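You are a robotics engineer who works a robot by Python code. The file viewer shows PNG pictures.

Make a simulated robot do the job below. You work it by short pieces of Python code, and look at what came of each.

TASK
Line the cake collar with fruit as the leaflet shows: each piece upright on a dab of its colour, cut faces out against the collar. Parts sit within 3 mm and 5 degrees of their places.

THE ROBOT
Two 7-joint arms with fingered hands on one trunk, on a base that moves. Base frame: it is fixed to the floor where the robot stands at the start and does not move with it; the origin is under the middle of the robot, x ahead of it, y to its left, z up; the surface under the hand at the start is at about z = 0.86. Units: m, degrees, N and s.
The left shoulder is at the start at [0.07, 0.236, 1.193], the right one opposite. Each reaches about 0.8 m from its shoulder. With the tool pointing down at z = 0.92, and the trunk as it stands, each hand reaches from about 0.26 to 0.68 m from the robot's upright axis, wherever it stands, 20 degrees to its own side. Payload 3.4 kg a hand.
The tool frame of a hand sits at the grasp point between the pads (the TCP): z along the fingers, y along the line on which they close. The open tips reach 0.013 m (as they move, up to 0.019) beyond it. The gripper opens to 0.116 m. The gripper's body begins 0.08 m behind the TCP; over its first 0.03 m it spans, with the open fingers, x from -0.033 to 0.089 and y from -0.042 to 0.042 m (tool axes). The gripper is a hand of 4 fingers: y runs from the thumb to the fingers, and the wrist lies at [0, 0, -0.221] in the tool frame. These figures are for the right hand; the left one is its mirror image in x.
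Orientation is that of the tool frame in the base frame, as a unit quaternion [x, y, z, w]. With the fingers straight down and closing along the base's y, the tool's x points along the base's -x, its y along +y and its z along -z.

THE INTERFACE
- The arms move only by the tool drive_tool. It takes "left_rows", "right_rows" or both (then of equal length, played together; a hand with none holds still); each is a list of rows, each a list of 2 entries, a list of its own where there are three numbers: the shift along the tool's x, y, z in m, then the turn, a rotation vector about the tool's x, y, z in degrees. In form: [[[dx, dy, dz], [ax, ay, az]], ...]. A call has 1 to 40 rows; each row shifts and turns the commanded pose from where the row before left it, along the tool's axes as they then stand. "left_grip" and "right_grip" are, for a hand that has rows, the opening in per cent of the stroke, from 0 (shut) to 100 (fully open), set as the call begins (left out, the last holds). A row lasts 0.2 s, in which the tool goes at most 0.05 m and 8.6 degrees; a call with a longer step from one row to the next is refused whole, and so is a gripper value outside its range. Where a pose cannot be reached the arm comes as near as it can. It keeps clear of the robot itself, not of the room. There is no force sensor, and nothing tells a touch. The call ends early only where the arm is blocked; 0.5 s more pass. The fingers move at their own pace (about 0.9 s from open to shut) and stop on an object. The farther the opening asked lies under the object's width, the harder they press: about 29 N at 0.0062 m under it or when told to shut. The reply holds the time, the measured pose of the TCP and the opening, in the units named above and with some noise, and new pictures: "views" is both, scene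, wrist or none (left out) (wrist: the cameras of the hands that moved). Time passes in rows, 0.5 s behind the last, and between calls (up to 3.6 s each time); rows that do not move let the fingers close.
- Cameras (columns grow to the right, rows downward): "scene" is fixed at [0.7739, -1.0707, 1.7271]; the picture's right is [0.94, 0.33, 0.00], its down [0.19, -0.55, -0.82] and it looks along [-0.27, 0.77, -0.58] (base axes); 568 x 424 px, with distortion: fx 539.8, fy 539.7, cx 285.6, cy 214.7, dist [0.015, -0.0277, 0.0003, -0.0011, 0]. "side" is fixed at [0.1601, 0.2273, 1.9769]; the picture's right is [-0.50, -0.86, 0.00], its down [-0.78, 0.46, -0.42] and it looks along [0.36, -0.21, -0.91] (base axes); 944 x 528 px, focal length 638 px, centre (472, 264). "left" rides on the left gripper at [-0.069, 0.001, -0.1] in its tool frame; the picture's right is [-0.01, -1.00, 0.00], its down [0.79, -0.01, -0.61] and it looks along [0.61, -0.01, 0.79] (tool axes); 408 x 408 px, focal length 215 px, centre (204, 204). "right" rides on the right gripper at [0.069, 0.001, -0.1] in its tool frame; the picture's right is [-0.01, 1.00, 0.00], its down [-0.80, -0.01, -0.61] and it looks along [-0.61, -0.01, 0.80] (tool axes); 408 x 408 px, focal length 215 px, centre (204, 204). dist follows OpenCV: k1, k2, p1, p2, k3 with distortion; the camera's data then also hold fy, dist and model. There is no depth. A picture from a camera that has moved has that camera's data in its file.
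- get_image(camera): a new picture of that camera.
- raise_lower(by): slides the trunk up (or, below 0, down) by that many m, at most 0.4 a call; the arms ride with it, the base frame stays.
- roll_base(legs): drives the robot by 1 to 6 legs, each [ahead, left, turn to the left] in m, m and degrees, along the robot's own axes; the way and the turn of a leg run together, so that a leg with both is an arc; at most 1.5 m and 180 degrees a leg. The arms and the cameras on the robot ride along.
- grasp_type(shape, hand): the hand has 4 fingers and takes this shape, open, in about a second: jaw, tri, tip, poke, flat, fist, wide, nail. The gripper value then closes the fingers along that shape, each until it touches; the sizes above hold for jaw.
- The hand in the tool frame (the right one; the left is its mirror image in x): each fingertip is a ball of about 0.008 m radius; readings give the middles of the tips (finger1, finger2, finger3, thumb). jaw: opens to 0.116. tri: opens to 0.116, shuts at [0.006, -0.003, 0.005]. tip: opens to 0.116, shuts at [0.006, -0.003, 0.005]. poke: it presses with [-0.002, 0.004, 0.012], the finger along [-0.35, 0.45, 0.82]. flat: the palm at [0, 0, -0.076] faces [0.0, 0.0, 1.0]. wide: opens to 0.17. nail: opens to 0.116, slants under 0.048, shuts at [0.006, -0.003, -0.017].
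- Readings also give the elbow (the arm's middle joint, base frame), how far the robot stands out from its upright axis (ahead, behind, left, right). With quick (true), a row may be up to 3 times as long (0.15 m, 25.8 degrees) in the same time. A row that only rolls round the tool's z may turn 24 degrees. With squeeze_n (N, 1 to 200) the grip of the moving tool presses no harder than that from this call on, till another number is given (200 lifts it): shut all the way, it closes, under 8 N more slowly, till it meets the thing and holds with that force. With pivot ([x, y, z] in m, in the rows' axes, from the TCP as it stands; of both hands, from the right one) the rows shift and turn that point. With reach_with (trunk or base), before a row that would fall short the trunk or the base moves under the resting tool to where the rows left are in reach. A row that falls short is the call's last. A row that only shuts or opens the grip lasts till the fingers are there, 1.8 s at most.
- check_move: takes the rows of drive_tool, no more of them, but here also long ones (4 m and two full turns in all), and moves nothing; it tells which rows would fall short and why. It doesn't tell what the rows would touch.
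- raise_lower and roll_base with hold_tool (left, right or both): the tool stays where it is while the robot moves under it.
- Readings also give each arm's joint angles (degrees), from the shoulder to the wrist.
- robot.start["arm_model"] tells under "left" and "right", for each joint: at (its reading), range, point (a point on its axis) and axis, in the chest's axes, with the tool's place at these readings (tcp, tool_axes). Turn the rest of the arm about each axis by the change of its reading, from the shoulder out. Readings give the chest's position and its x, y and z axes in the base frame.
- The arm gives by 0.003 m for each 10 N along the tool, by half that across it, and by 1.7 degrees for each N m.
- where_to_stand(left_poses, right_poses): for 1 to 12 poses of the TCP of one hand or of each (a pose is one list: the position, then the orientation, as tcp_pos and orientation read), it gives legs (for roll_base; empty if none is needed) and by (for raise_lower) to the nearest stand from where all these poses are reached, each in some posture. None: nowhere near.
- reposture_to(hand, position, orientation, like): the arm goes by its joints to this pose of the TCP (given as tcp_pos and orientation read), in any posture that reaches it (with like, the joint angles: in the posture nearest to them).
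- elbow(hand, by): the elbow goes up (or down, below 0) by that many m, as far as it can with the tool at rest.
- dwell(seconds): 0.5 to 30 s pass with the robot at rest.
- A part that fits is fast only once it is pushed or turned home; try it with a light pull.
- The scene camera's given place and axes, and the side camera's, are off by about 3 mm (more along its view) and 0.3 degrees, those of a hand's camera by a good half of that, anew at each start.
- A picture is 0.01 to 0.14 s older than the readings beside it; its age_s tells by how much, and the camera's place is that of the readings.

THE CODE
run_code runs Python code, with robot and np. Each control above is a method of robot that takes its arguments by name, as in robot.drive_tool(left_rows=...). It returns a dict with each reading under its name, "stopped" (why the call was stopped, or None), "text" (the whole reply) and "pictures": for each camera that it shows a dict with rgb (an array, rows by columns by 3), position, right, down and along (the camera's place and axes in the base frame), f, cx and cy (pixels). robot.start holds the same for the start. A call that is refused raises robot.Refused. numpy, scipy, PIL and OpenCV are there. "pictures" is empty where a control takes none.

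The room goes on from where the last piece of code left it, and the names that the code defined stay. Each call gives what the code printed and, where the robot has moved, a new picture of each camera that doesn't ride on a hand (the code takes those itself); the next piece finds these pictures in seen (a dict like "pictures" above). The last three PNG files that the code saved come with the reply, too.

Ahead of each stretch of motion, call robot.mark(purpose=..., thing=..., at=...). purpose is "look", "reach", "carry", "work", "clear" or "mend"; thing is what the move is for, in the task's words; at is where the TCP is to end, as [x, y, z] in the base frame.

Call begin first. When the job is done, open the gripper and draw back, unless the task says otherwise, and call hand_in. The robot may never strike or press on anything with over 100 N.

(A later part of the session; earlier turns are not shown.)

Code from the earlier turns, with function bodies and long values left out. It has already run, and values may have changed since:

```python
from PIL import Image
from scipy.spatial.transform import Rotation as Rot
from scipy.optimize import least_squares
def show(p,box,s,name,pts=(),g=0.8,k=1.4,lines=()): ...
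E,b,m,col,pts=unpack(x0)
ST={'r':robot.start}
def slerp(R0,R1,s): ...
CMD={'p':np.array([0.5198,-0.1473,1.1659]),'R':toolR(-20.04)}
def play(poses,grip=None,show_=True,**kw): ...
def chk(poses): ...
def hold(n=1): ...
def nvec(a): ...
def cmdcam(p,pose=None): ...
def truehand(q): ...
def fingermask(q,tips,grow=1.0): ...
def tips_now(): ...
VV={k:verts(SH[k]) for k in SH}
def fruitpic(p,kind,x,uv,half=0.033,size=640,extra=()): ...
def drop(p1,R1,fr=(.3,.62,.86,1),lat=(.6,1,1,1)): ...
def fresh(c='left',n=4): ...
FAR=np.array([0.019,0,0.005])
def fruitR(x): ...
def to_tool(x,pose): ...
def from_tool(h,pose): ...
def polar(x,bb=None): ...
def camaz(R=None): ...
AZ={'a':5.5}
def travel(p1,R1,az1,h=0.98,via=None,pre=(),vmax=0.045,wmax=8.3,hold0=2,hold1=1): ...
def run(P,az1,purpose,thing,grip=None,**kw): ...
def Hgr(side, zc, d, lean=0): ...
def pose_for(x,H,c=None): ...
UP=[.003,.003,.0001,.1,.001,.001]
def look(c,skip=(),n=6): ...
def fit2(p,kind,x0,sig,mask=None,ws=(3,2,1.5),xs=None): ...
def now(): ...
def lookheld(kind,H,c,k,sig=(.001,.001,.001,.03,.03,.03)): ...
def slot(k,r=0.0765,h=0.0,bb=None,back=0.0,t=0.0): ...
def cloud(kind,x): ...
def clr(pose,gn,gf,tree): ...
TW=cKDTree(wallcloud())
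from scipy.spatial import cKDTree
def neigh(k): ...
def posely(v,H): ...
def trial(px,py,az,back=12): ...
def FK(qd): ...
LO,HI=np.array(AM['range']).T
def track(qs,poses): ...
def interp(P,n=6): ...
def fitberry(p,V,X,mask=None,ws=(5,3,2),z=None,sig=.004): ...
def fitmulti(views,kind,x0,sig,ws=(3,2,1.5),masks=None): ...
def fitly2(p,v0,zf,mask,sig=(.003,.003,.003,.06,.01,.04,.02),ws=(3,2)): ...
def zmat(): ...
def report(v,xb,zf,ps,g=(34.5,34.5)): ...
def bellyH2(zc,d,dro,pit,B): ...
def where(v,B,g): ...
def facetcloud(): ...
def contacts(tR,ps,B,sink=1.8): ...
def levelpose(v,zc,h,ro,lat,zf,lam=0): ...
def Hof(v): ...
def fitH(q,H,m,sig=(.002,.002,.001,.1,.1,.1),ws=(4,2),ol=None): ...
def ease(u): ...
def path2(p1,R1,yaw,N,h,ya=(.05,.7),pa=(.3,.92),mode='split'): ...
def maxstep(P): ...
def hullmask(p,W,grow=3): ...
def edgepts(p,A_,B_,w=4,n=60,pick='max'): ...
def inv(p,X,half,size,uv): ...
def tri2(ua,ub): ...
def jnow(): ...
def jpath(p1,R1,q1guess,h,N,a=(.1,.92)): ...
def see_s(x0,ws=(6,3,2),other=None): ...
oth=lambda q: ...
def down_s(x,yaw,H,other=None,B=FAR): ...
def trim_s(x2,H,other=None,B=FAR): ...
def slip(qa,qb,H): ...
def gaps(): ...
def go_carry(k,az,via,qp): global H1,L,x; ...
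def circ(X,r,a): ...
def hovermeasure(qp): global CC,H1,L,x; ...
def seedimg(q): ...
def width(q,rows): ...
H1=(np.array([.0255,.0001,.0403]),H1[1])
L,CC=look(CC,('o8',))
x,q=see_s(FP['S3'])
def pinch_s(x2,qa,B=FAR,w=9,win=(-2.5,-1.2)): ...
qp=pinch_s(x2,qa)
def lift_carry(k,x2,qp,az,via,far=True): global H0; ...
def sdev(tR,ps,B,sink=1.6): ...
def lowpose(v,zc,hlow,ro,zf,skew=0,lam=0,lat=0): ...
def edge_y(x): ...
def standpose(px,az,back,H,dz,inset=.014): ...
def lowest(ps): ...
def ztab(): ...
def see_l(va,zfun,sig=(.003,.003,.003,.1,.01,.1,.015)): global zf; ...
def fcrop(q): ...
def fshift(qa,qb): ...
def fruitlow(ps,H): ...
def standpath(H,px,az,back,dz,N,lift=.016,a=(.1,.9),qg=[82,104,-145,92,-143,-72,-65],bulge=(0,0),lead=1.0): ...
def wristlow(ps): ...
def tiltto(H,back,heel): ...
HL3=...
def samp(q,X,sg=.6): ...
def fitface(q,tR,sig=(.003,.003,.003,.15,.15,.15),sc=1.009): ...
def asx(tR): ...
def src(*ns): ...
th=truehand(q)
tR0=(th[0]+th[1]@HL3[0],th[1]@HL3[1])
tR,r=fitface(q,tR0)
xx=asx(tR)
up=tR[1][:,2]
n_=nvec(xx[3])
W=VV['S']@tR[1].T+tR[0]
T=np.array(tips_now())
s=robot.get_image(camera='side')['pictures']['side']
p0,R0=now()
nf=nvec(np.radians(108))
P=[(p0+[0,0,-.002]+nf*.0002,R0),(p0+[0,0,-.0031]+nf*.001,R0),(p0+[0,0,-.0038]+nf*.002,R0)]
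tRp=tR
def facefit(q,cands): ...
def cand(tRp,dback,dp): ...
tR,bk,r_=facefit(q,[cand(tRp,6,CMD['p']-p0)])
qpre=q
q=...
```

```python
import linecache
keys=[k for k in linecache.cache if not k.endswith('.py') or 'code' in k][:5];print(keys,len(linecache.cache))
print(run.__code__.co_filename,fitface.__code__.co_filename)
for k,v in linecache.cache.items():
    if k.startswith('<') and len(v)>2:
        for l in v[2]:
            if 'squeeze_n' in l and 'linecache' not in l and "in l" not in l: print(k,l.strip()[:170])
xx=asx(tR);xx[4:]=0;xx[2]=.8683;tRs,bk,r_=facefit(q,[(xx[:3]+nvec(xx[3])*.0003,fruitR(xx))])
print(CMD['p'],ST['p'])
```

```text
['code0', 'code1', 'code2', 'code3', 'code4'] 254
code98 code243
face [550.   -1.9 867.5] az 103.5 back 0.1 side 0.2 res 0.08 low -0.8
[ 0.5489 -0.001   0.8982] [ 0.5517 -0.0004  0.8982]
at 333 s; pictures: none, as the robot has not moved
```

```python
x3=asx(tRs);x3[4:]=0;x3[2]=.8683;x3[:2]+=(ST['p']-CMD['p'])[:2]*.5
HBL=Hgr(180,.015,.0032)
ph,Rh=pose_for(x3+[0,0,.040,0,0,0],HBL);print(ph,camaz(Rh))
p0,R0=now();back=-R0[:,2]*[1,1,0]
pre=[(p0+[0,0,.008],R0),(p0+[0,0,.026]+back*.003,R0)]
sv=dict(CMD)
CMD['p']=pre[-1][0]
best=None
for N in range(12,30):
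    Pj,qb=jpath(ph,Rh,[88,45,-95,90,-92,88,-75],.975,N,a=(.05,.97))
    ms=maxstep(Pj)
    if ms[1]<8.4: break
CMD['p']=sv['p']
P=pre+Pj;print(N,ms,qb.round(0))
tr=track(jnow(),P);T3=cKDTree(cloud('S',x3))
for (p,R),(qq,e) in zip(P,tr): print((p*1000).round(0),R[:,2].round(2),qq.round(0),'%.1f'%e,clr((p,R),40,40,T3),min(lowest((p,R))))
print(chk(P))
```

```text
[ 0.5566 -0.0232  0.9283] -76.47589575388415
16 (np.float64(0.008558122242770638), np.float64(8.159880602428569)) [  87.  101.  -95.  124.  -94.   83. -115.]
[549.  -1. 906.] [ 0.4  -0.91 -0.02] [  54.  101. -123.   93. -137.  -76.  -70.] 0.0 [19.6 23.   2.5  8.1] 0.9
[548.   2. 924.] [ 0.4  -0.91 -0.02] [  54.  105. -120.   96. -140.  -75.  -68.] 0.0 [32.4 35.6  8.4 13.8] 18.9
[548.   2. 926.] [ 0.41 -0.91 -0.03] [  54.  106. -120.   97. -140.  -74.  -68.] 0.0 [33.7 36.6  9.3 14.2] 22.3
[548.   2. 930.] [ 0.46 -0.88 -0.09] [  53.  110. -118.  102. -140.  -67.  -70.] 0.0 [37.8 39.2 12.7 14.6] 32.2
[548.   2. 937.] [ 0.51 -0.84 -0.16] [  52.  116. -115.  109. -140.  -59.  -72.] 0.0 [44.6 44.  18.6 16.3] 38.9
[548.   2. 946.] [ 0.57 -0.79 -0.24] [  51.  122. -112.  117. -139.  -50.  -74.] 0.0 [52.9 49.7 25.9 20. ] 46.4
[548.   2. 954.] [ 0.61 -0.72 -0.33] [  50.  128. -108.  124. -138.  -40.  -76.] 0.0 [61.1 55.5 33.9 24.3] 54.1
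[548.   1. 963.] [ 0.63 -0.64 -0.43] [  49.  134. -103.  131. -136.  -30.  -76.] 0.0 [68.9 61.3 42.3 30.1] 62.2
[549.  -2. 971.] [ 0.63 -0.56 -0.54] [  46.  138.  -96.  137. -135.  -19.  -73.] 0.0 [76.  67.2 50.  36.8] 70.2
[551.  -9. 975.] [ 0.6  -0.48 -0.64] [  39.  141.  -85.  141. -133.  -11.  -69.] 0.0 [79.6 71.4 53.8 41.9] 75.3
[554. -17. 974.] [ 0.54 -0.41 -0.74] [  27.  142.  -72.  142. -131.   -6.  -62.] 1.6 [78.2 71.7 52.6 43.1] 75.3
[556. -21. 967.] [ 0.46 -0.34 -0.82] [  15.  145.  -59.  142. -139.   -4.  -46.] 0.2 [71.7 66.9 47.  39.9] 70.3
[556. -23. 958.] [ 0.36 -0.27 -0.89] [   7.  145.  -53.  139. -162.   -4.  -21.] 9.9 [63.5 60.2 40.4 35.5] 64.4
[557. -23. 950.] [ 0.27 -0.21 -0.94] [  -1.  145.  -49.  136. -162.   -7.  -21.] 22.5 [55.4 53.5 33.9 31. ] 58.6
[557. -23. 941.] [ 0.17 -0.14 -0.98] [  -7.  145.  -46.  133. -162.   -9.  -23.] 34.4 [48.1 46.8 27.8 26.7] 52.9
[557. -23. 934.] [ 0.09 -0.08 -0.99] [ -12.  145.  -43.  130. -162.  -12.  -24.] 45.6 [42.2 41.6 23.6 23.3] 48.4
[557. -23. 930.] [ 0.03 -0.02 -1.  ] [ -15.  145.  -42.  128. -162.  -14.  -26.] 55.9 [38.7 38.6 21.5 21.5] 46.4
[557. -23. 928.] [ 0.  0. -1.] [ -17.  145.  -41.  127. -162.  -15.  -27.] 60.4 [37.6 37.6 20.9 20.9] 46.0
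left hand would fall short: row 14, 15, 16, 17 (row 14: joint 2, 5 at its end (1 is at the shoulder); short by 0.006 m and 7.0 degrees; another posture of the arm reaches the last pose; with reach_with the robot looks for a place from which the rows are in reach)
at 333 s; pictures: scene, side
```

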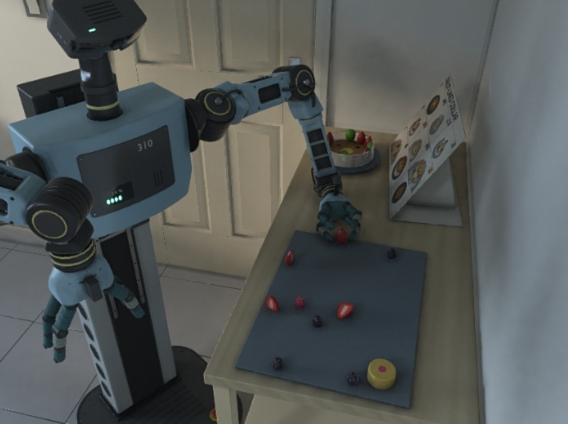

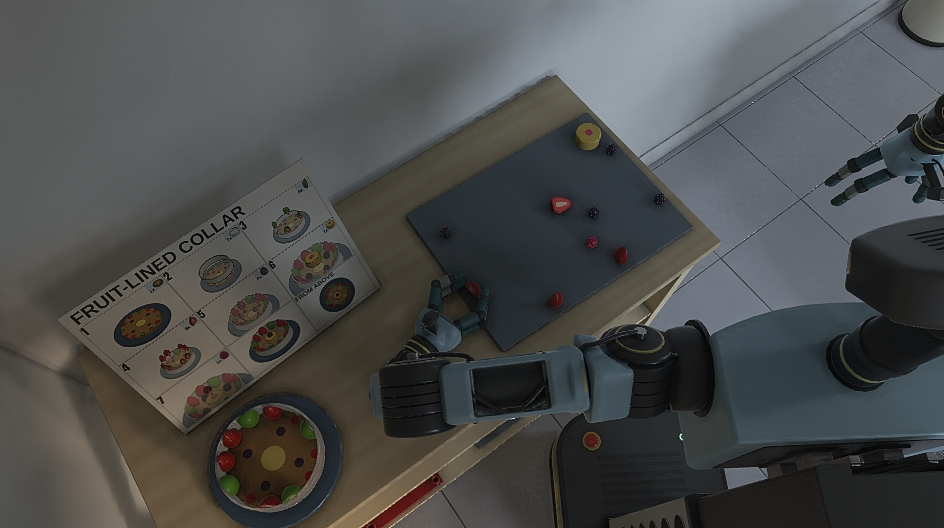

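```python
qa=track(jnow(),pre)[-1][0];print(qa.round(0),qb.round(0),LO,HI)
for u in np.linspace(0,1,11):
    f=FK(qa+(qb-qa)*u);print((f[0]*1000).round(0),f[1][:,2].round(2),round(camaz(f[1])))
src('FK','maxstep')
```

```text
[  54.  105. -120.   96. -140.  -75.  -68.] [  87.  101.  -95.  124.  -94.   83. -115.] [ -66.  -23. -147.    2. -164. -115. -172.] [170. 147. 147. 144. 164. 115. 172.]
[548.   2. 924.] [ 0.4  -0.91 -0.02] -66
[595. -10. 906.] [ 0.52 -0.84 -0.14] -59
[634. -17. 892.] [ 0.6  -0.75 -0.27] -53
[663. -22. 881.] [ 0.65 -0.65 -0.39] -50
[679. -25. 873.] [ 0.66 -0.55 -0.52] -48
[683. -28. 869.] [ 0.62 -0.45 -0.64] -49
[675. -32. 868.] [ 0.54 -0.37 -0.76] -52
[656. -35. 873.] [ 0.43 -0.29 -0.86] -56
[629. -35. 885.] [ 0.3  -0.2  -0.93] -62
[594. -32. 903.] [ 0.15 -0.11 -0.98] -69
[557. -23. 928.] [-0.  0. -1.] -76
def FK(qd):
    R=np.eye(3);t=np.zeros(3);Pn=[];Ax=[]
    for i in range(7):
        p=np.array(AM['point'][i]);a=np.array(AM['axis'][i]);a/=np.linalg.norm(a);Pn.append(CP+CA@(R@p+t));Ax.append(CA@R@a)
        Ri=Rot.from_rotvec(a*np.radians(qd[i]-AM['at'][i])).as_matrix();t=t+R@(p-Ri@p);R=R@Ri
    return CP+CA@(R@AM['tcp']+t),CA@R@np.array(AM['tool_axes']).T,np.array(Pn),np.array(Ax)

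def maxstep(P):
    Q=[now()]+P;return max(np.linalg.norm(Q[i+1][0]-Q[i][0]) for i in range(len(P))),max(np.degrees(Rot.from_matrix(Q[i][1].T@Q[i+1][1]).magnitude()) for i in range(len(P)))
at 333 s; pictures: none, as the robot has not moved
```

```python
def jpath2(qa,qb,pa,pb,Ra,Rb,N,bulge,up):
    Ea=Ra@FK(qa)[1].T;Eb=Rb@FK(qb)[1].T;out=[];qs=[];z=qa.copy()
    for i in range(1,N+1):
        t=i/N;u=.75*t+.25*ease(t);qn=qa+(qb-qa)*u
        p=pa+(pb-pa)*u+np.array(bulge)*np.sin(np.pi*u)**1.5+np.array([0,0,up])*np.sin(np.pi*u)**.8
        wq=np.array([.02,.02,.05,.02,.5,.5,.5])
        z=least_squares(lambda z:np.r_[(FK(z)[0]-p)*1000,(z-qn)*wq],z.clip(LO+3,HI-3),bounds=(LO+2,HI-2)).x
        out.append((p,slerp(Ea,Eb,u)@FK(z)[1]));qs.append(z)
    out[-1]=(pb,Rb);return out,np.array(qs)
qb2=track([88,70,-95,115,-92,88,-100],[(ph,Rh)])[0][0];print(qb2.round(0))
for N in range(13,24):
    Pj,qs=jpath2(qa,qb,pre[-1][0],ph,R0,Rh,N,(.06,-.012,0),.022)
    P=pre+Pj;ms=maxstep(P)
    if ms[1]<8.45: break
print(N,ms)
tr=track(jnow(),P);XB0=np.r_[pts['B0'][:2],.8683] if 'B0' in pts else None;print(pts.keys())
TB=cKDTree(np.array([[.683,-.021,z] for z in np.linspace(.87,.885,5)]))
for (p,R),(qq,e) in zip(P,tr): print((p*1000).round(0),R[:,2].round(2),qq.round(0),'%.1f'%e,clr((p,R),40,40,T3).min(),clr((p,R),40,40,TB).min()-11,min(lowest((p,R))))
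print(chk(P))
```

```text
[  87.  101.  -95.  124.  -94.   83. -115.]
18 (np.float64(0.018248162903465877), np.float64(8.397850352567442))
dict_keys(['pink', 'rasp', 'B1', 'B2', 'B0', 'B3'])
[549.  -1. 906.] [ 0.4  -0.91 -0.02] [  54.  101. -123.   93. -137.  -76.  -70.] 0.0 2.5 90.7 0.9
[548.   2. 924.] [ 0.4  -0.91 -0.02] [  54.  105. -120.   96. -140.  -75.  -68.] 0.0 8.4 94.2 18.9
[551.   0. 929.] [ 0.48 -0.87 -0.07] [  54.  109. -119.  102. -138.  -68.  -70.] 0.0 13.1 92.8 29.9
[558.  -2. 933.] [ 0.55 -0.83 -0.12] [  54.  113. -117.  108. -135.  -61.  -72.] 0.0 11.4 88.8 35.9
[566.  -5. 936.] [ 0.6  -0.78 -0.17] [  54.  116. -116.  113. -132.  -53.  -75.] 0.0 11.7 83.2 38.6
[576.  -9. 939.] [ 0.65 -0.73 -0.22] [  55.  119. -114.  118. -129.  -45.  -78.] 0.0 13.7 76.8 41.1
[587. -12. 942.] [ 0.68 -0.67 -0.28] [  57.  121. -111.  122. -125.  -36.  -82.] 0.0 16.1 70.4 43.2
[596. -15. 945.] [ 0.7  -0.62 -0.34] [  59.  123. -109.  125. -121.  -27.  -85.] 0.0 19.7 65.0 45.0
[604. -18. 946.] [ 0.71 -0.57 -0.41] [  63.  124. -108.  128. -118.  -17.  -89.] 0.0 23.8 61.099999999999994 46.4
[610. -21. 948.] [ 0.71 -0.52 -0.47] [  68.  125. -107.  130. -116.   -6.  -92.] 0.0 27.4 59.099999999999994 47.4
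[612. -23. 948.] [ 0.69 -0.48 -0.54] [  73.  126. -106.  132. -117.    4.  -91.] 0.0 30.5 59.0 48.0
[611. -24. 948.] [ 0.66 -0.44 -0.62] [  72.  125. -102.  134. -117.   12.  -90.] 0.0 31.9 60.8 48.3
[607. -24. 947.] [ 0.61 -0.39 -0.69] [  69.  125.  -97.  135. -113.   19.  -92.] 0.0 30.7 64.1 48.2
[600. -24. 946.] [ 0.55 -0.35 -0.76] [  68.  124.  -92.  135. -109.   27.  -96.] 0.0 27.4 69.0 48.0
[591. -24. 944.] [ 0.48 -0.31 -0.82] [  66.  122.  -88.  136. -104.   35.  -99.] 0.0 21.2 73.2 47.6
[582. -24. 942.] [ 0.4  -0.26 -0.88] [  65.  120.  -84.  135. -100.   43. -103.] 0.0 16.2 75.3 47.2
[573. -23. 939.] [ 0.31 -0.21 -0.93] [  65.  117.  -80.  134.  -97.   52. -106.] 0.0 14.9 78.1 46.9
[565. -23. 936.] [ 0.21 -0.15 -0.97] [  64.  113.  -77.  132.  -94.   60. -110.] 0.0 17.0 81.1 46.7
[559. -23. 933.] [ 0.1  -0.08 -0.99] [  63.  108.  -75.  128.  -92.   70. -112.] 0.0 19.8 83.6 46.7
[557. -23. 928.] [ 0.  0. -1.] [  63.  101.  -73.  124.  -91.   79. -115.] 0.0 20.9 83.8 46.0
every row is in reach
at 333 s; pictures: scene, side
```

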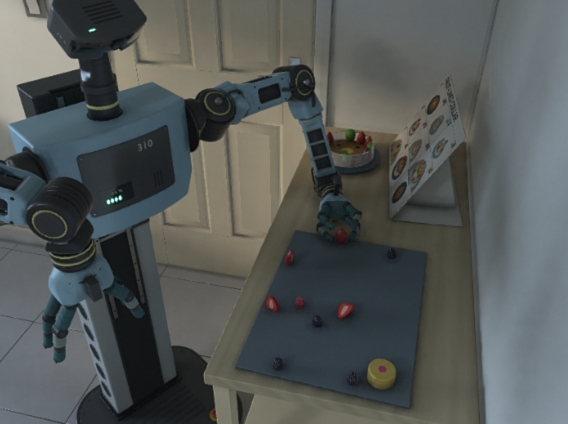

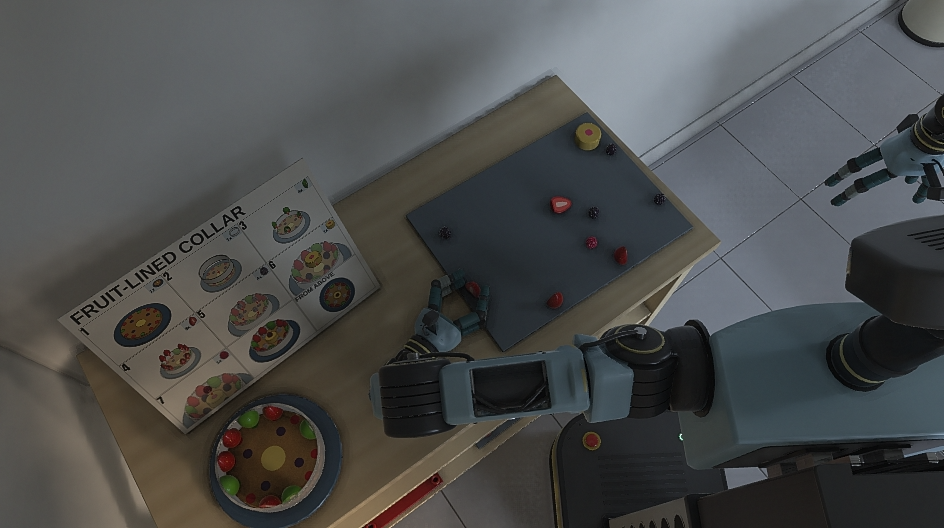

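```python
pre=[(p0+[.0008,0,.009],R0),(p0+[.0008,0,.030]+back*.003,R0)]
qa=track(jnow(),pre)[-1][0]
Pj,qs=jpath2(qa,qb,pre[-1][0],ph,R0,Rh,18,(.06,-.012,0),.022)
P=pre+Pj;print(maxstep(P))
run(P,camaz(Rh),'reach','strawberry')
x3a,q=see_s(x3)
print(CMD['p'],ST['p'])
```

```text
(np.float64(0.0212130961755098), np.float64(8.416275584449473))
t 337.8 stop None p [ 0.5581 -0.0246  0.93  ] camaz -76.44 z [ 0.  0. -1.] w 0.0394 q [67.1, 101.5, -77.4, 124.6, -92.0, 79.5, -114.7] base [0.065, -0.2343, -28.1] chest [0.0694, -0.2364, 1.1928]
   err mm [ 1.5 -1.4  1.7] deg [0.   0.   0.03]
colour [550.2  -0.7 866.6] yaw 104.4 tilt [0. 0.] 0.28 87 | grad [550.6  -1.  866.6] yaw 103.7 tilt [-0.  0.] 0.51 109 | free z [550.8  -3.1 870. ] yaw 104.6 tilt [-0.  0.]
[ 0.5566 -0.0232  0.9283] [ 0.5581 -0.0246  0.93  ]
at 338 s; pictures: scene, side, a.png
```

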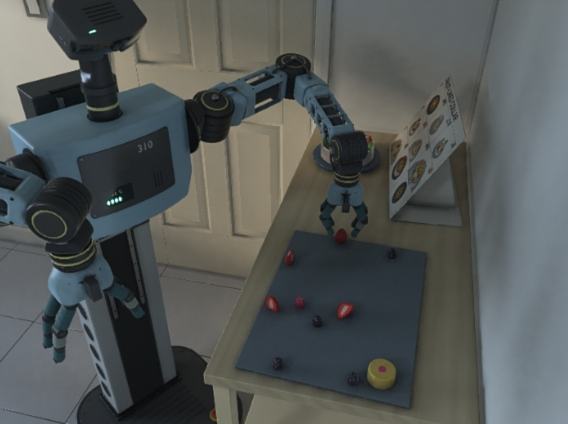

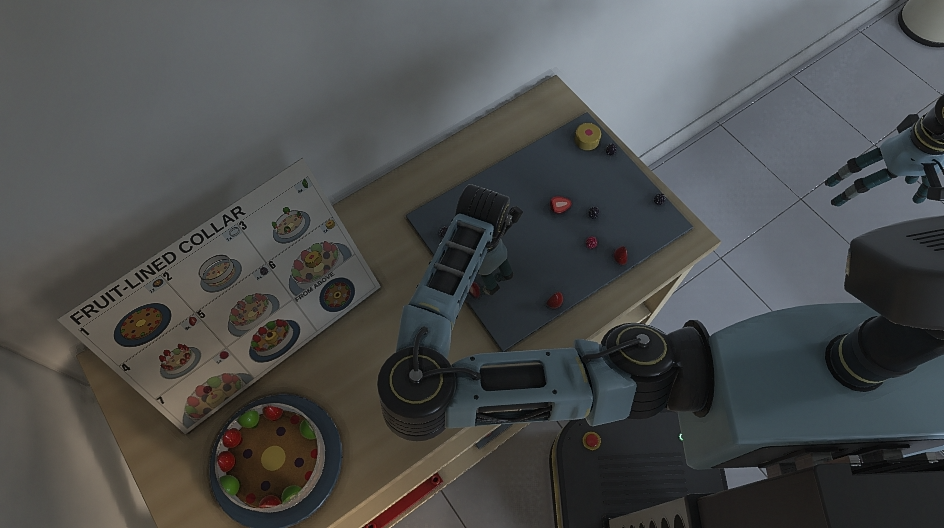

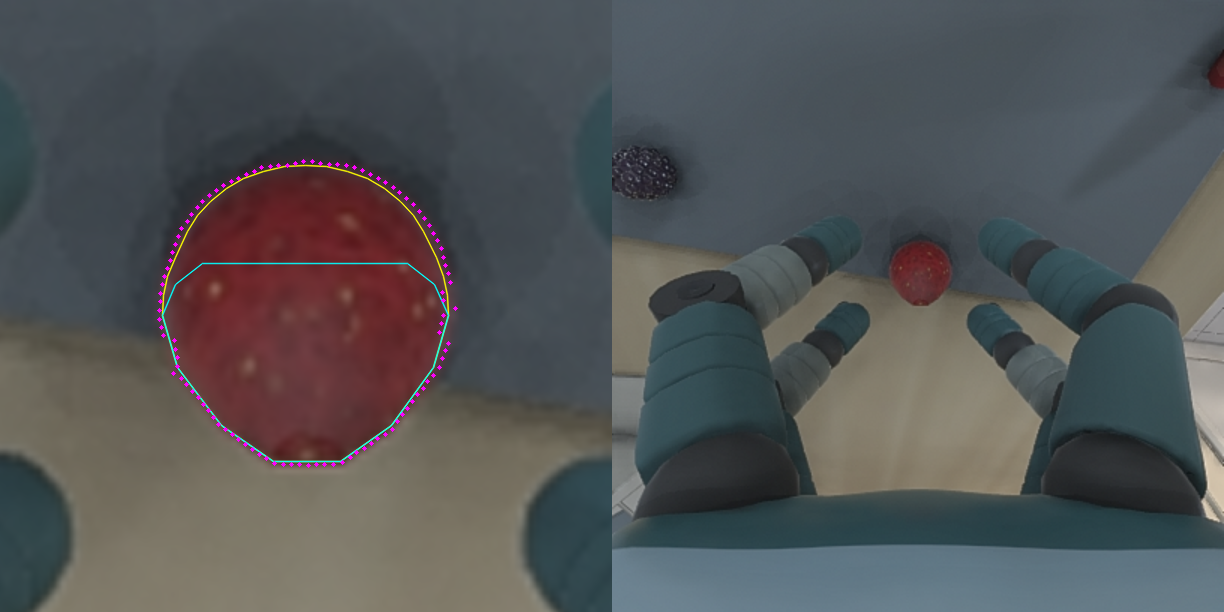

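```python
HBL=Hgr(180,.016,.0037)
x3b,qa_=down_s(x3a,103.6,HBL)
print(CMD['p'],ST['p'])
```

```text
t 339.0 stop None p [ 0.5581 -0.0226  0.887 ] camaz -76.44 z [-0.0016  0.0012 -1.    ] w 0.0394 q [62.9, 99.5, -81.2, 122.6, -96.3, 72.6, -114.0] base [0.065, -0.2343, -28.1] chest [0.0696, -0.2365, 1.1928]
   err mm [ 2.4  0.3 -0.6] deg [ 0.07  0.09 -0.04]
colour [549.2  -2.2 868.2] yaw 108.5 tilt [0. 0.] 0.44 68 | grad [549.1  -2.5 868.2] yaw 108.6 tilt [0. 0.] 0.43 135 | free z [549.8  -3.9 869.9] yaw 107.1 tilt [0. 0.]
ball in fruit [-2.5 -1.6 14.4]
[ 0.5557 -0.0229  0.8876] [ 0.5581 -0.0226  0.887 ]
at 339 s; pictures: scene, side, a.png
```

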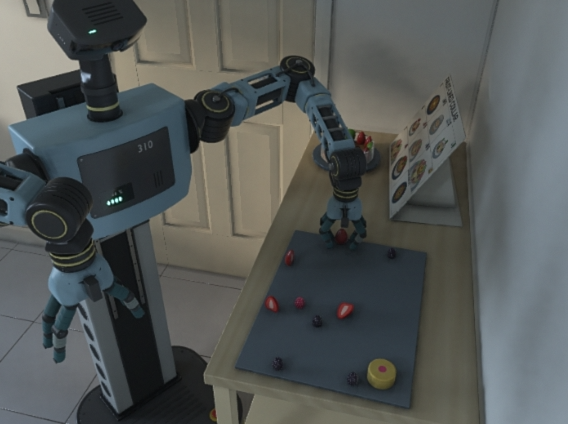

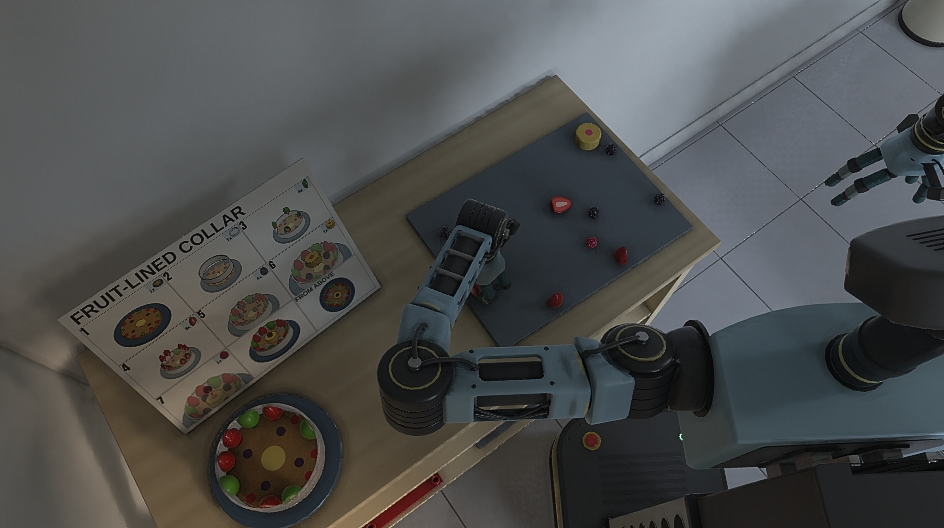

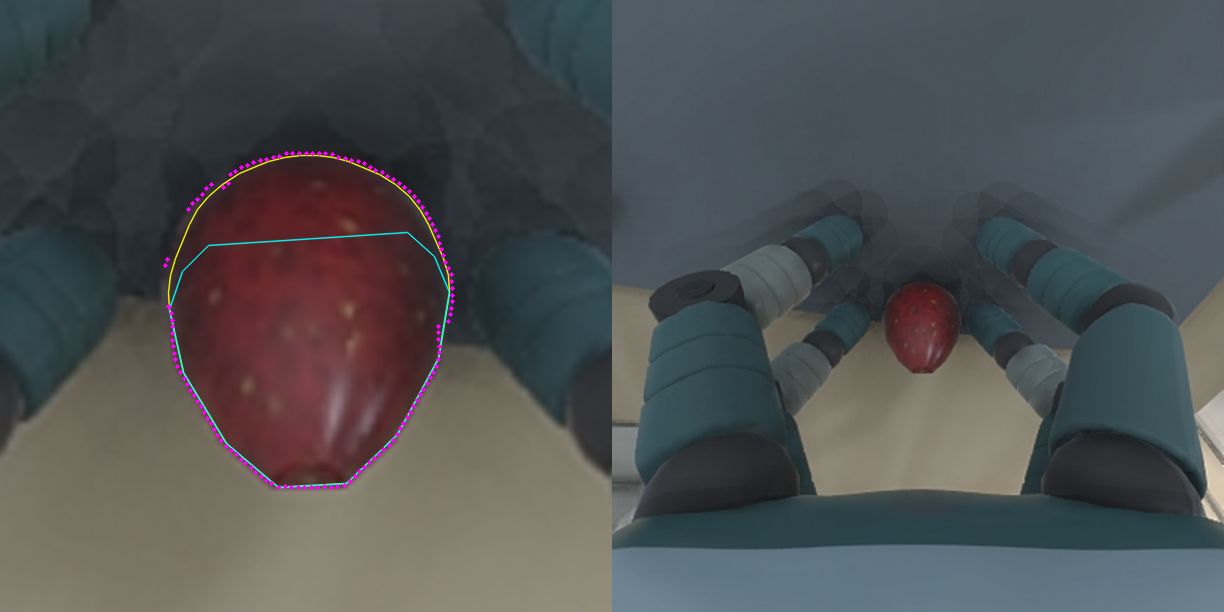

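```python
HBL=Hgr(180,.0165,.0040)
x3c,qa_=trim_s(x3b,HBL)
print(CMD['p'],ST['p'])
```

```text
colour [549.8  -1.3 868.1] yaw 103.6 tilt [0. 0.] 0.23 68 | grad [550.2  -1.9 868.1] yaw 103.5 tilt [0. 0.] 0.52 142 | free z [550.5  -3.6 870.4] yaw 102.4 tilt [0. 0.]
ball in fruit [-4.5  1.  16.6]
[ 0.5546 -0.0247  0.8897] [ 0.5567 -0.0243  0.8899]
at 340 s; pictures: scene, side, a.png
```

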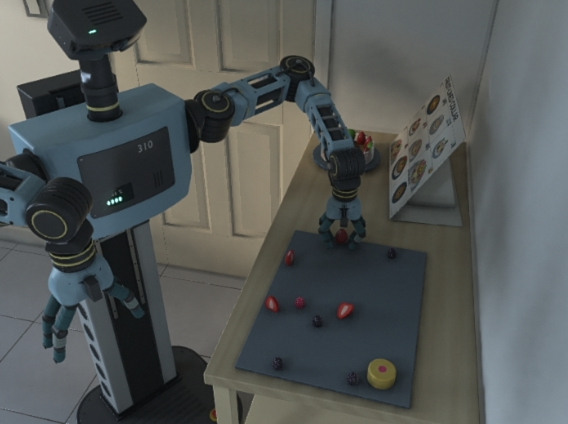

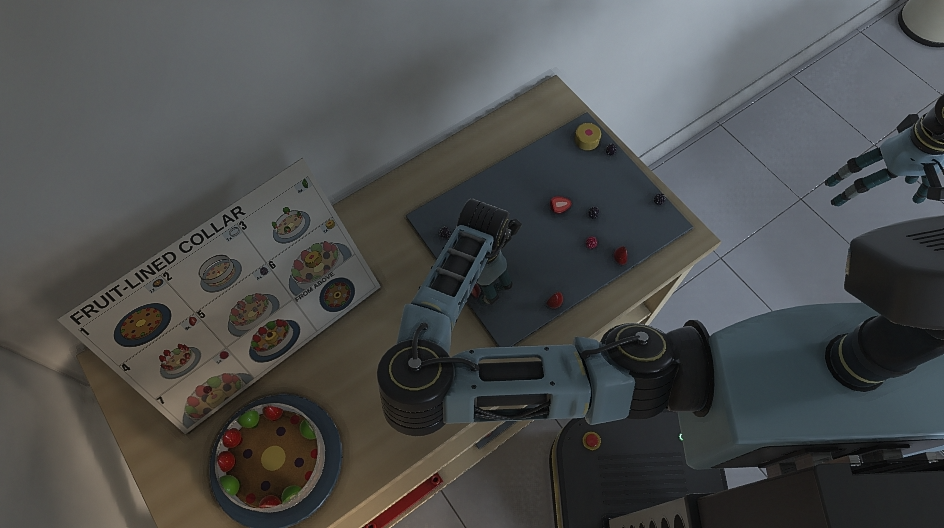

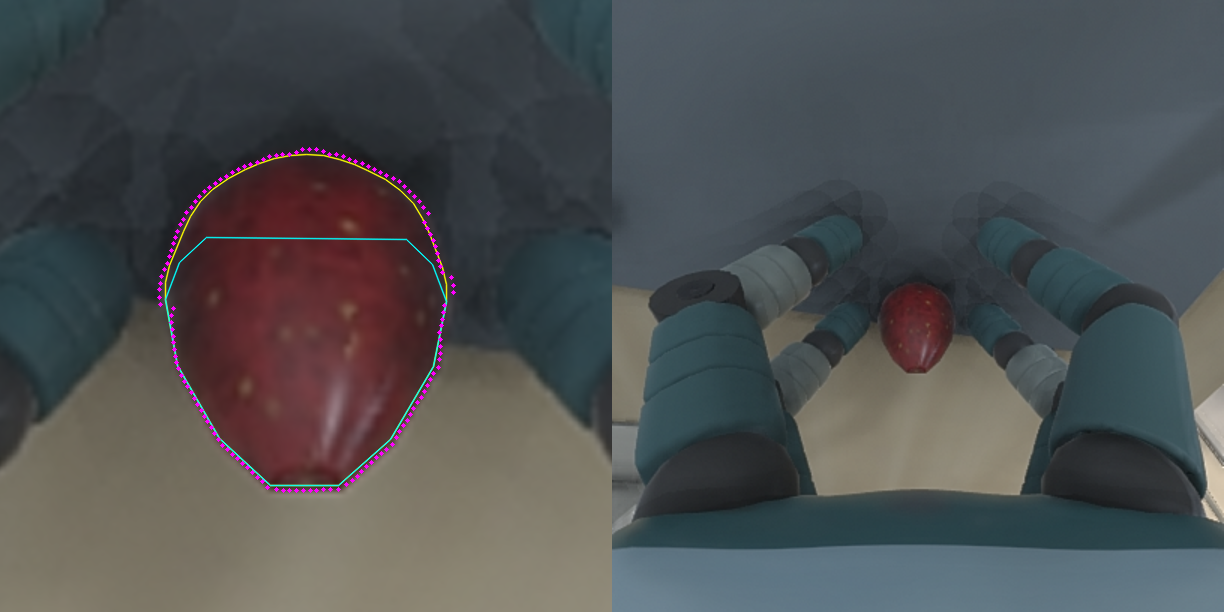

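```python
H0=to_tool(x3c,now())
for k in (10,11,1,7):
    NB=neigh(k)
    for r in (.045,.050,.054,.058):
        ps=pose_for(slot(k,r,0),H0)
        print(k,r,'open40 nb',clr(ps,40,40,NB),'wall',clr(ps,40,40,TW),'| 36',clr(ps,36,36,NB))
print(CC[0]*1000)
p1,R1=pose_for(slot(10,.050,.046),H0,CC);print(p1,camaz(R1))
sv=now();P=travel(p1,R1,camaz(R1),h=.965,via=[(0.56,0.10,0.968)],vmax=.049);print(len(P),maxstep(P));print(chk(P))
print([ (p*1000).round(0).tolist() for p,_ in P])
```

```text
10 0.045 open40 nb [24.3 19.1  2.4  4.6] wall [30.4 28.7 16.2 14.9] | 36 [25.3 20.1  2.9  6.1]
10 0.05 open40 nb [20.9 15.5 -2.4  5.5] wall [29.8 28.2 12.8 11.6] | 36 [22.  16.6 -1.8  6.9]
10 0.054 open40 nb [18.3 12.9 -6.1  6.7] wall [29.1 27.5 10.1  9. ] | 36 [19.5 14.1 -5.5  8.1]
10 0.058 open40 nb [16.  10.6 -7.4  8.3] wall [28.1 26.6  7.4  6.5] | 36 [17.3 11.8 -7.7  9.6]
11 0.045 open40 nb [18.  17.3  6.5  1. ] wall [30.4 28.7 16.2 14.9] | 36 [19.3 18.6  7.9  1.5]
11 0.05 open40 nb [17.7 18.1  7.1 -3.8] wall [29.8 28.2 12.8 11.6] | 36 [18.8 19.3  8.6 -3.3]
11 0.054 open40 nb [15.1 19.1  8.2 -7.5] wall [29.1 27.5 10.1  9. ] | 36 [16.3 20.4  9.6 -7. ]
11 0.058 open40 nb [12.7 20.6  9.6 -7.4] wall [28.1 26.6  7.4  6.5] | 36 [14.  21.8 10.9 -7.6]
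1 0.045 open40 nb [26.8 18.7  1.7  4.1] wall [30.4 28.7 16.2 14.9] | 36 [27.8 20.   2.2  4.9]
1 0.05 open40 nb [30.9 17.9 -3.  -0.4] wall [29.8 28.2 12.8 11.6] | 36 [31.8 19.1 -2.5  0.4]
1 0.054 open40 nb [28.9 15.3 -6.8 -4. ] wall [29.1 27.5 10.1  9. ] | 36 [29.2 16.5 -6.2 -3.2]
1 0.058 open40 nb [24.9 13.  -7.8 -7.4] wall [28.1 26.6  7.4  6.5] | 36 [25.2 14.2 -7.5 -6.6]
7 0.045 open40 nb [20.1 19.8  3.4  3.1] wall [30.4 28.7 16.2 14.9] | 36 [21.5 20.9  3.9  3.8]
7 0.05 open40 nb [20.8 16.3 -1.4 -1.4] wall [29.8 28.2 12.8 11.6] | 36 [22.1 17.4 -0.8 -0.7]
7 0.054 open40 nb [18.9 13.6 -5.1 -5. ] wall [29.1 27.5 10.1  9. ] | 36 [20.2 14.8 -4.5 -4.2]
7 0.058 open40 nb [16.7 11.3 -7.6 -7.6] wall [28.1 26.6  7.4  6.5] | 36 [18.  12.5 -7.6 -7.4]
[0.6252 1.0439 2.1661]
[0.4348 0.4141 0.9537] 35.56667248726245
18 (np.float64(0.03498805101722984), np.float64(8.293827624847284))
every row is in reach
[[555.0, -25.0, 896.0], [555.0, -25.0, 913.0], [555.0, -21.0, 942.0], [556.0, 5.0, 963.0], [557.0, 40.0, 967.0], [556.0, 75.0, 967.0], [550.0, 109.0, 967.0], [541.0, 143.0, 967.0], [530.0, 176.0, 967.0], [517.0, 209.0, 967.0], [504.0, 241.0, 967.0], [491.0, 274.0, 966.0], [478.0, 306.0, 966.0], [465.0, 339.0, 966.0], [452.0, 371.0, 965.0], [441.0, 398.0, 963.0], [435.0, 414.0, 959.0], [435.0, 414.0, 954.0]]
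at 340 s; pictures: scene, side
```

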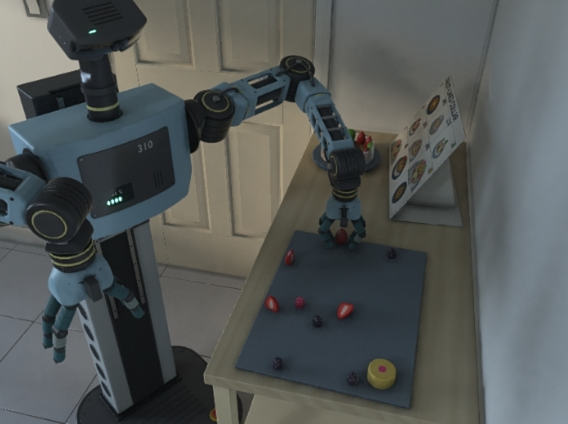

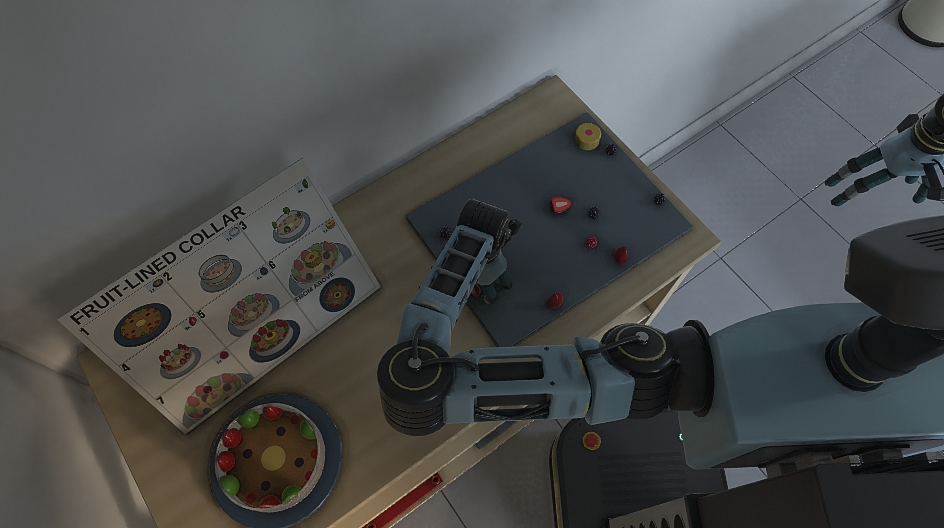

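```python
def belly_carry(k,x2,qa,az,via,t=0.0,r=.042,far=True,sq=1.5):
    global H0,qp,CC,L,x,H1
    robot.mark(purpose='reach',thing='strawberry',at=[float(c) for c in CMD['p']]);play(hold(1),grip=22/1.16,squeeze_n=sq)
    j=1 if far else 0;g0=gaps();print('pinch',g0);qp=cmdcam(fresh('left',4));H0=to_tool(x2,now());slip(qa,qp,H0);p0,R0=now()
    run([(p0+[0,0,.003],R0),(p0+[0,0,.008],R0)],AZ['a'],'carry','strawberry',show_=False)
    q=cmdcam(fresh('left',4));d,ncc=slip(qp,q,H0);g=gaps();print('lifted',g)
    if d>2.5 or ncc<.5 or g[j]<26.5 or g[j]<g0[j]-2:
        print('HOLD DOUBTFUL');Image.fromarray(np.hstack([show(qp,(140,140,270,270),4.7,None),show(q,(140,140,270,270),4.7,None)])).save('a.png');return False
    p1,R1=pose_for(slot(k,r,.036,t=t),H0,CC);az1=az+((camaz(R1)-az+180)%360-180)
    run(travel(p1,R1,az1,h=.976,via=via,vmax=.049),az1,'carry','strawberry');hovermeasure(qp)
    p1,R1=pose_for(slot(k,r,.0002,t=t),H1,CC)
    if np.degrees(Rot.from_matrix(R1@CMD['R'].T).magnitude())>10 or np.linalg.norm((p1-CMD['p'])[:2])>.012: print('ODD');return False
    run(drop(p1,R1,fr=(.25,.58,.84,.96,1),lat=(.6,1,1,1,1)),AZ['a']+((camaz(R1)-AZ['a']+180)%360-180),'carry','strawberry')
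    L,CC,x,uv=lookheld('S',H1,CC,k);print(gaps())
    Image.fromarray(np.hstack([fruitpic(L,'S',x,uv,size=612),show(L,(0,0,408,408),1.5,None)])).save('b.png');return True
belly_carry(10,x3c,qa_,35,[(0.56,0.10,0.976)],t=.002)
```

```text
t 340.7 stop None p [ 0.5567 -0.0244  0.8901] camaz -76.44 z [-0.0016  0.0012 -1.    ] w 0.0275 q [63.0, 99.6, -81.0, 123.1, -96.4, 72.9, -113.5] base [0.065, -0.2343, -28.1] chest [0.0695, -0.2365, 1.1928]
   err mm [2.1 0.3 0.4] deg [ 0.05  0.08 -0.04]
pinch (np.float64(25.7), np.float64(28.0))
slip px [0.67 0.17] ncc 0.84
slip px [ 0. -1.] ncc 0.91
lifted (np.float64(26.4), np.float64(28.0))
t 346.0 stop None p [0.4442 0.4169 0.9447] camaz 35.53 z [ 0.0026  0.005  -1.    ] w 0.0275 q [77.9, 128.3, -97.0, 64.9, -76.1, 78.2, -91.8] base [0.065, -0.2343, -28.1] chest [0.0689, -0.2348, 1.1945]
   err mm [ 1.7 -0.2  1. ] deg [ 0.29 -0.15 -0.04]
corr [ 1.1 -0.3  3.6] [ 0.31 -0.01 -0.1 ] rms 0.24 13
o10 r 42.4 t 3.3 h 37.5 dyaw 0.0 tilt out 0.2 side 0.2 -> o10 r 44.9 t 4.1 h 37.7 dyaw 0.7 tilt out -7.1 side 0.0 0.11 113
slip px [ 0.17 -3.5 ] ncc 0.86
(np.float64(24.6), np.float64(29.9))
[23.5  1.  21.6] [26.   0.3 21.3]
t 347.6 stop None p [0.4423 0.4194 0.9093] camaz 34.84 z [ 0.1024  0.0803 -0.9915] w 0.0275 q [83.1, 133.8, -103.0, 73.0, -80.3, 66.8, -89.6] base [0.065, -0.2343, -28.1] chest [0.0688, -0.2348, 1.1948]
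   err mm [0.8 0.9 0. ] deg [ 0.3  -0.03 -0.04]
corr [ 0.31 -0.26  3.87] [0.39 0.   0.04] rms 0.28 11
o10 r 42.6 t 1.5 h 0.4 dyaw 0.1 tilt out 0.2 side 0.3 -> o10 r 41.5 t 1.9 h 1.3 dyaw 0.5 tilt out 0.4 side -0.3 0.2
(np.float64(24.6), np.float64(29.9))
at 348 s; pictures: scene, side, a.png, b.png
```

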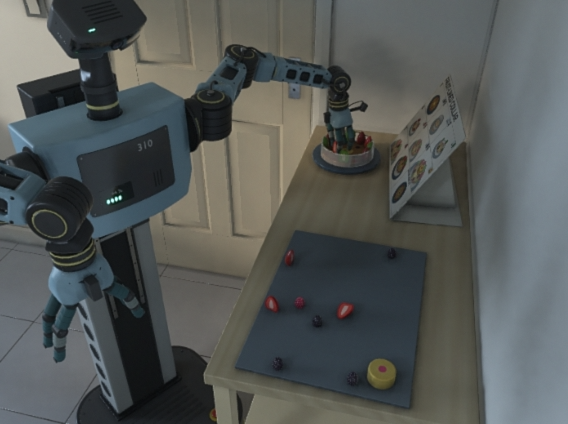

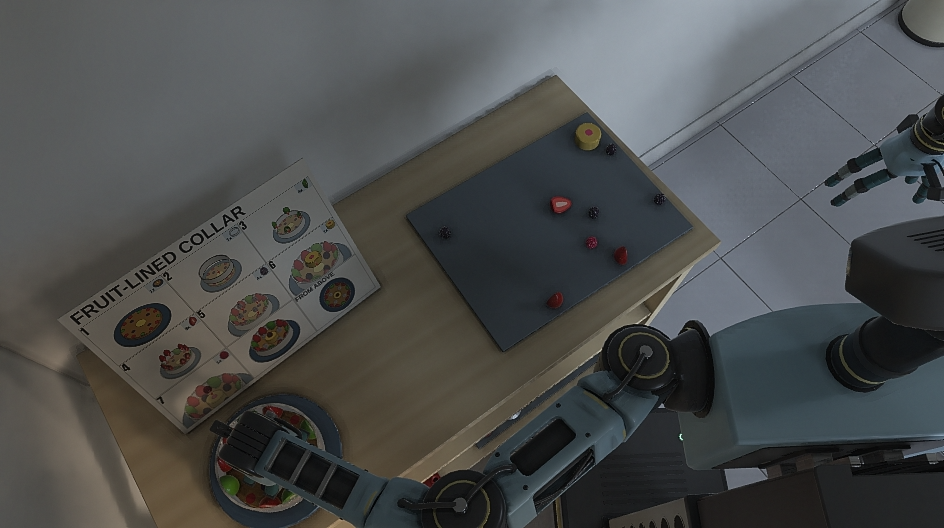

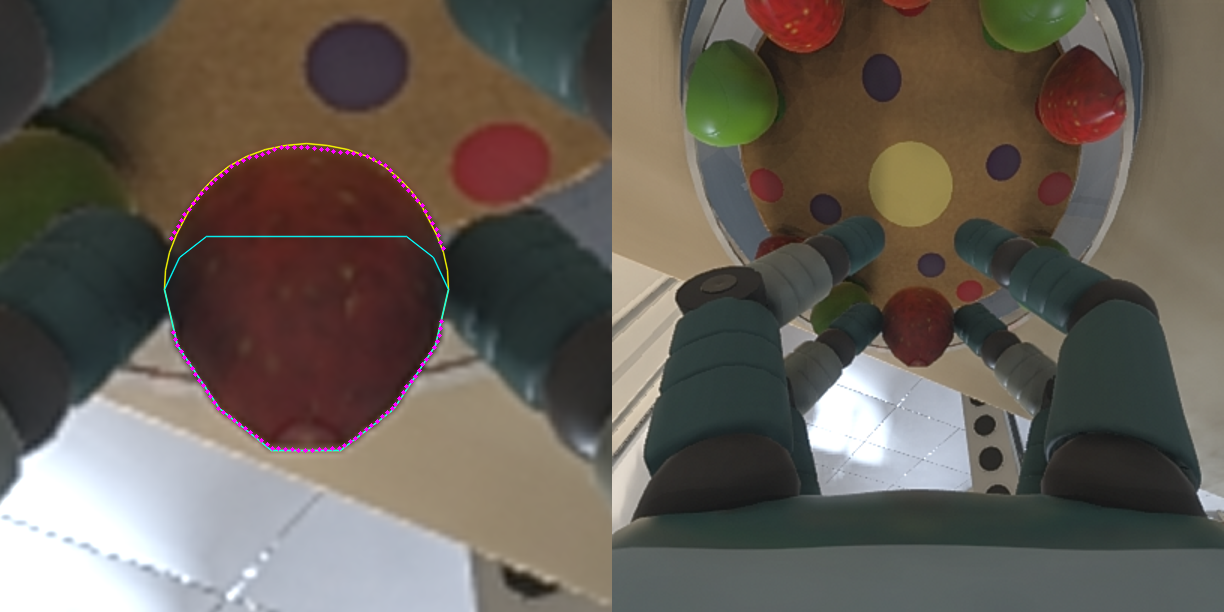

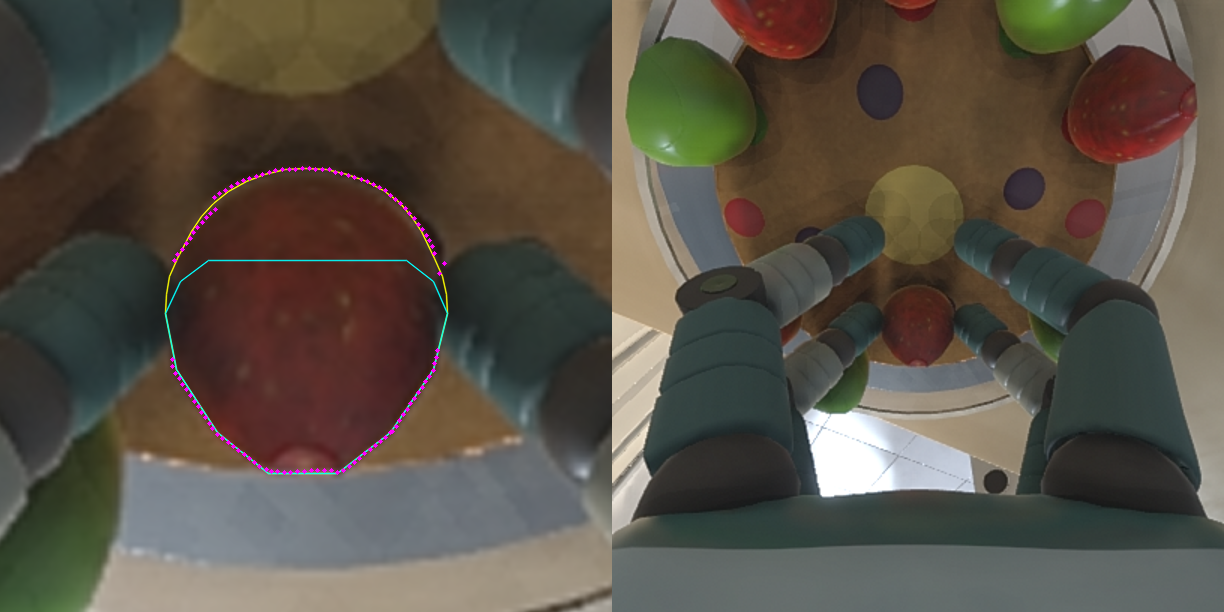

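```python
def ballin(x,L,B=FAR):
    th=truehand(L);return (fruitR(x).T@(th[0]+th[1]@B-x[:3])*1000).round(1)
def seefree(k,x0):
    global L,CC
    L,CC=look(CC,('o%d'%k,));m=fingermask(L,tips_now(),1);x0=x0.copy();x0[2]=b[2];x0[4:]=0
    x,rms,uv=fit2(L,'S',x0,UP,m);print('upright',polar(x),round(rms,2),len(uv));x2,rms2,uv2=fit2(L,'S',x,[.002,.002,.002,.1,.001,.001],m);print('free z ',polar(x2),round(rms2,2))
    Image.fromarray(np.hstack([fruitpic(L,'S',x,uv,size=612),show(L,(0,0,408,408),1.5,None)])).save('a.png');return x
robot.mark(purpose='clear',thing='strawberry',at=[float(v) for v in CMD['p']])
play(hold(1),grip=37/1.16);print(gaps())
xs=seefree(10,x);print(ballin(xs,L))
```

```text
t 348.5 stop None p [0.4422 0.4193 0.9094] camaz 34.84 z [ 0.1024  0.0803 -0.9915] w 0.037 q [83.1, 133.8, -103.0, 73.0, -80.3, 66.8, -89.6] base [0.065, -0.2343, -28.1] chest [0.0687, -0.2348, 1.1948]
   err mm [0.7 0.8 0.1] deg [ 0.3  -0.03 -0.04]
(np.float64(36.8), np.float64(35.5))
corr [ 0.28 -0.3   3.86] [0.45 0.01 0.01] rms 0.30 11
upright o10 r 43.1 t 1.9 h 0.0 dyaw 1.6 tilt out 0.0 side -0.0 0.4 134
free z  o10 r 41.4 t 2.1 h 2.1 dyaw 3.7 tilt out 0.0 side -0.0 0.19
[-5.3  0.2 17.4]
at 349 s; pictures: scene, side, a.png
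```

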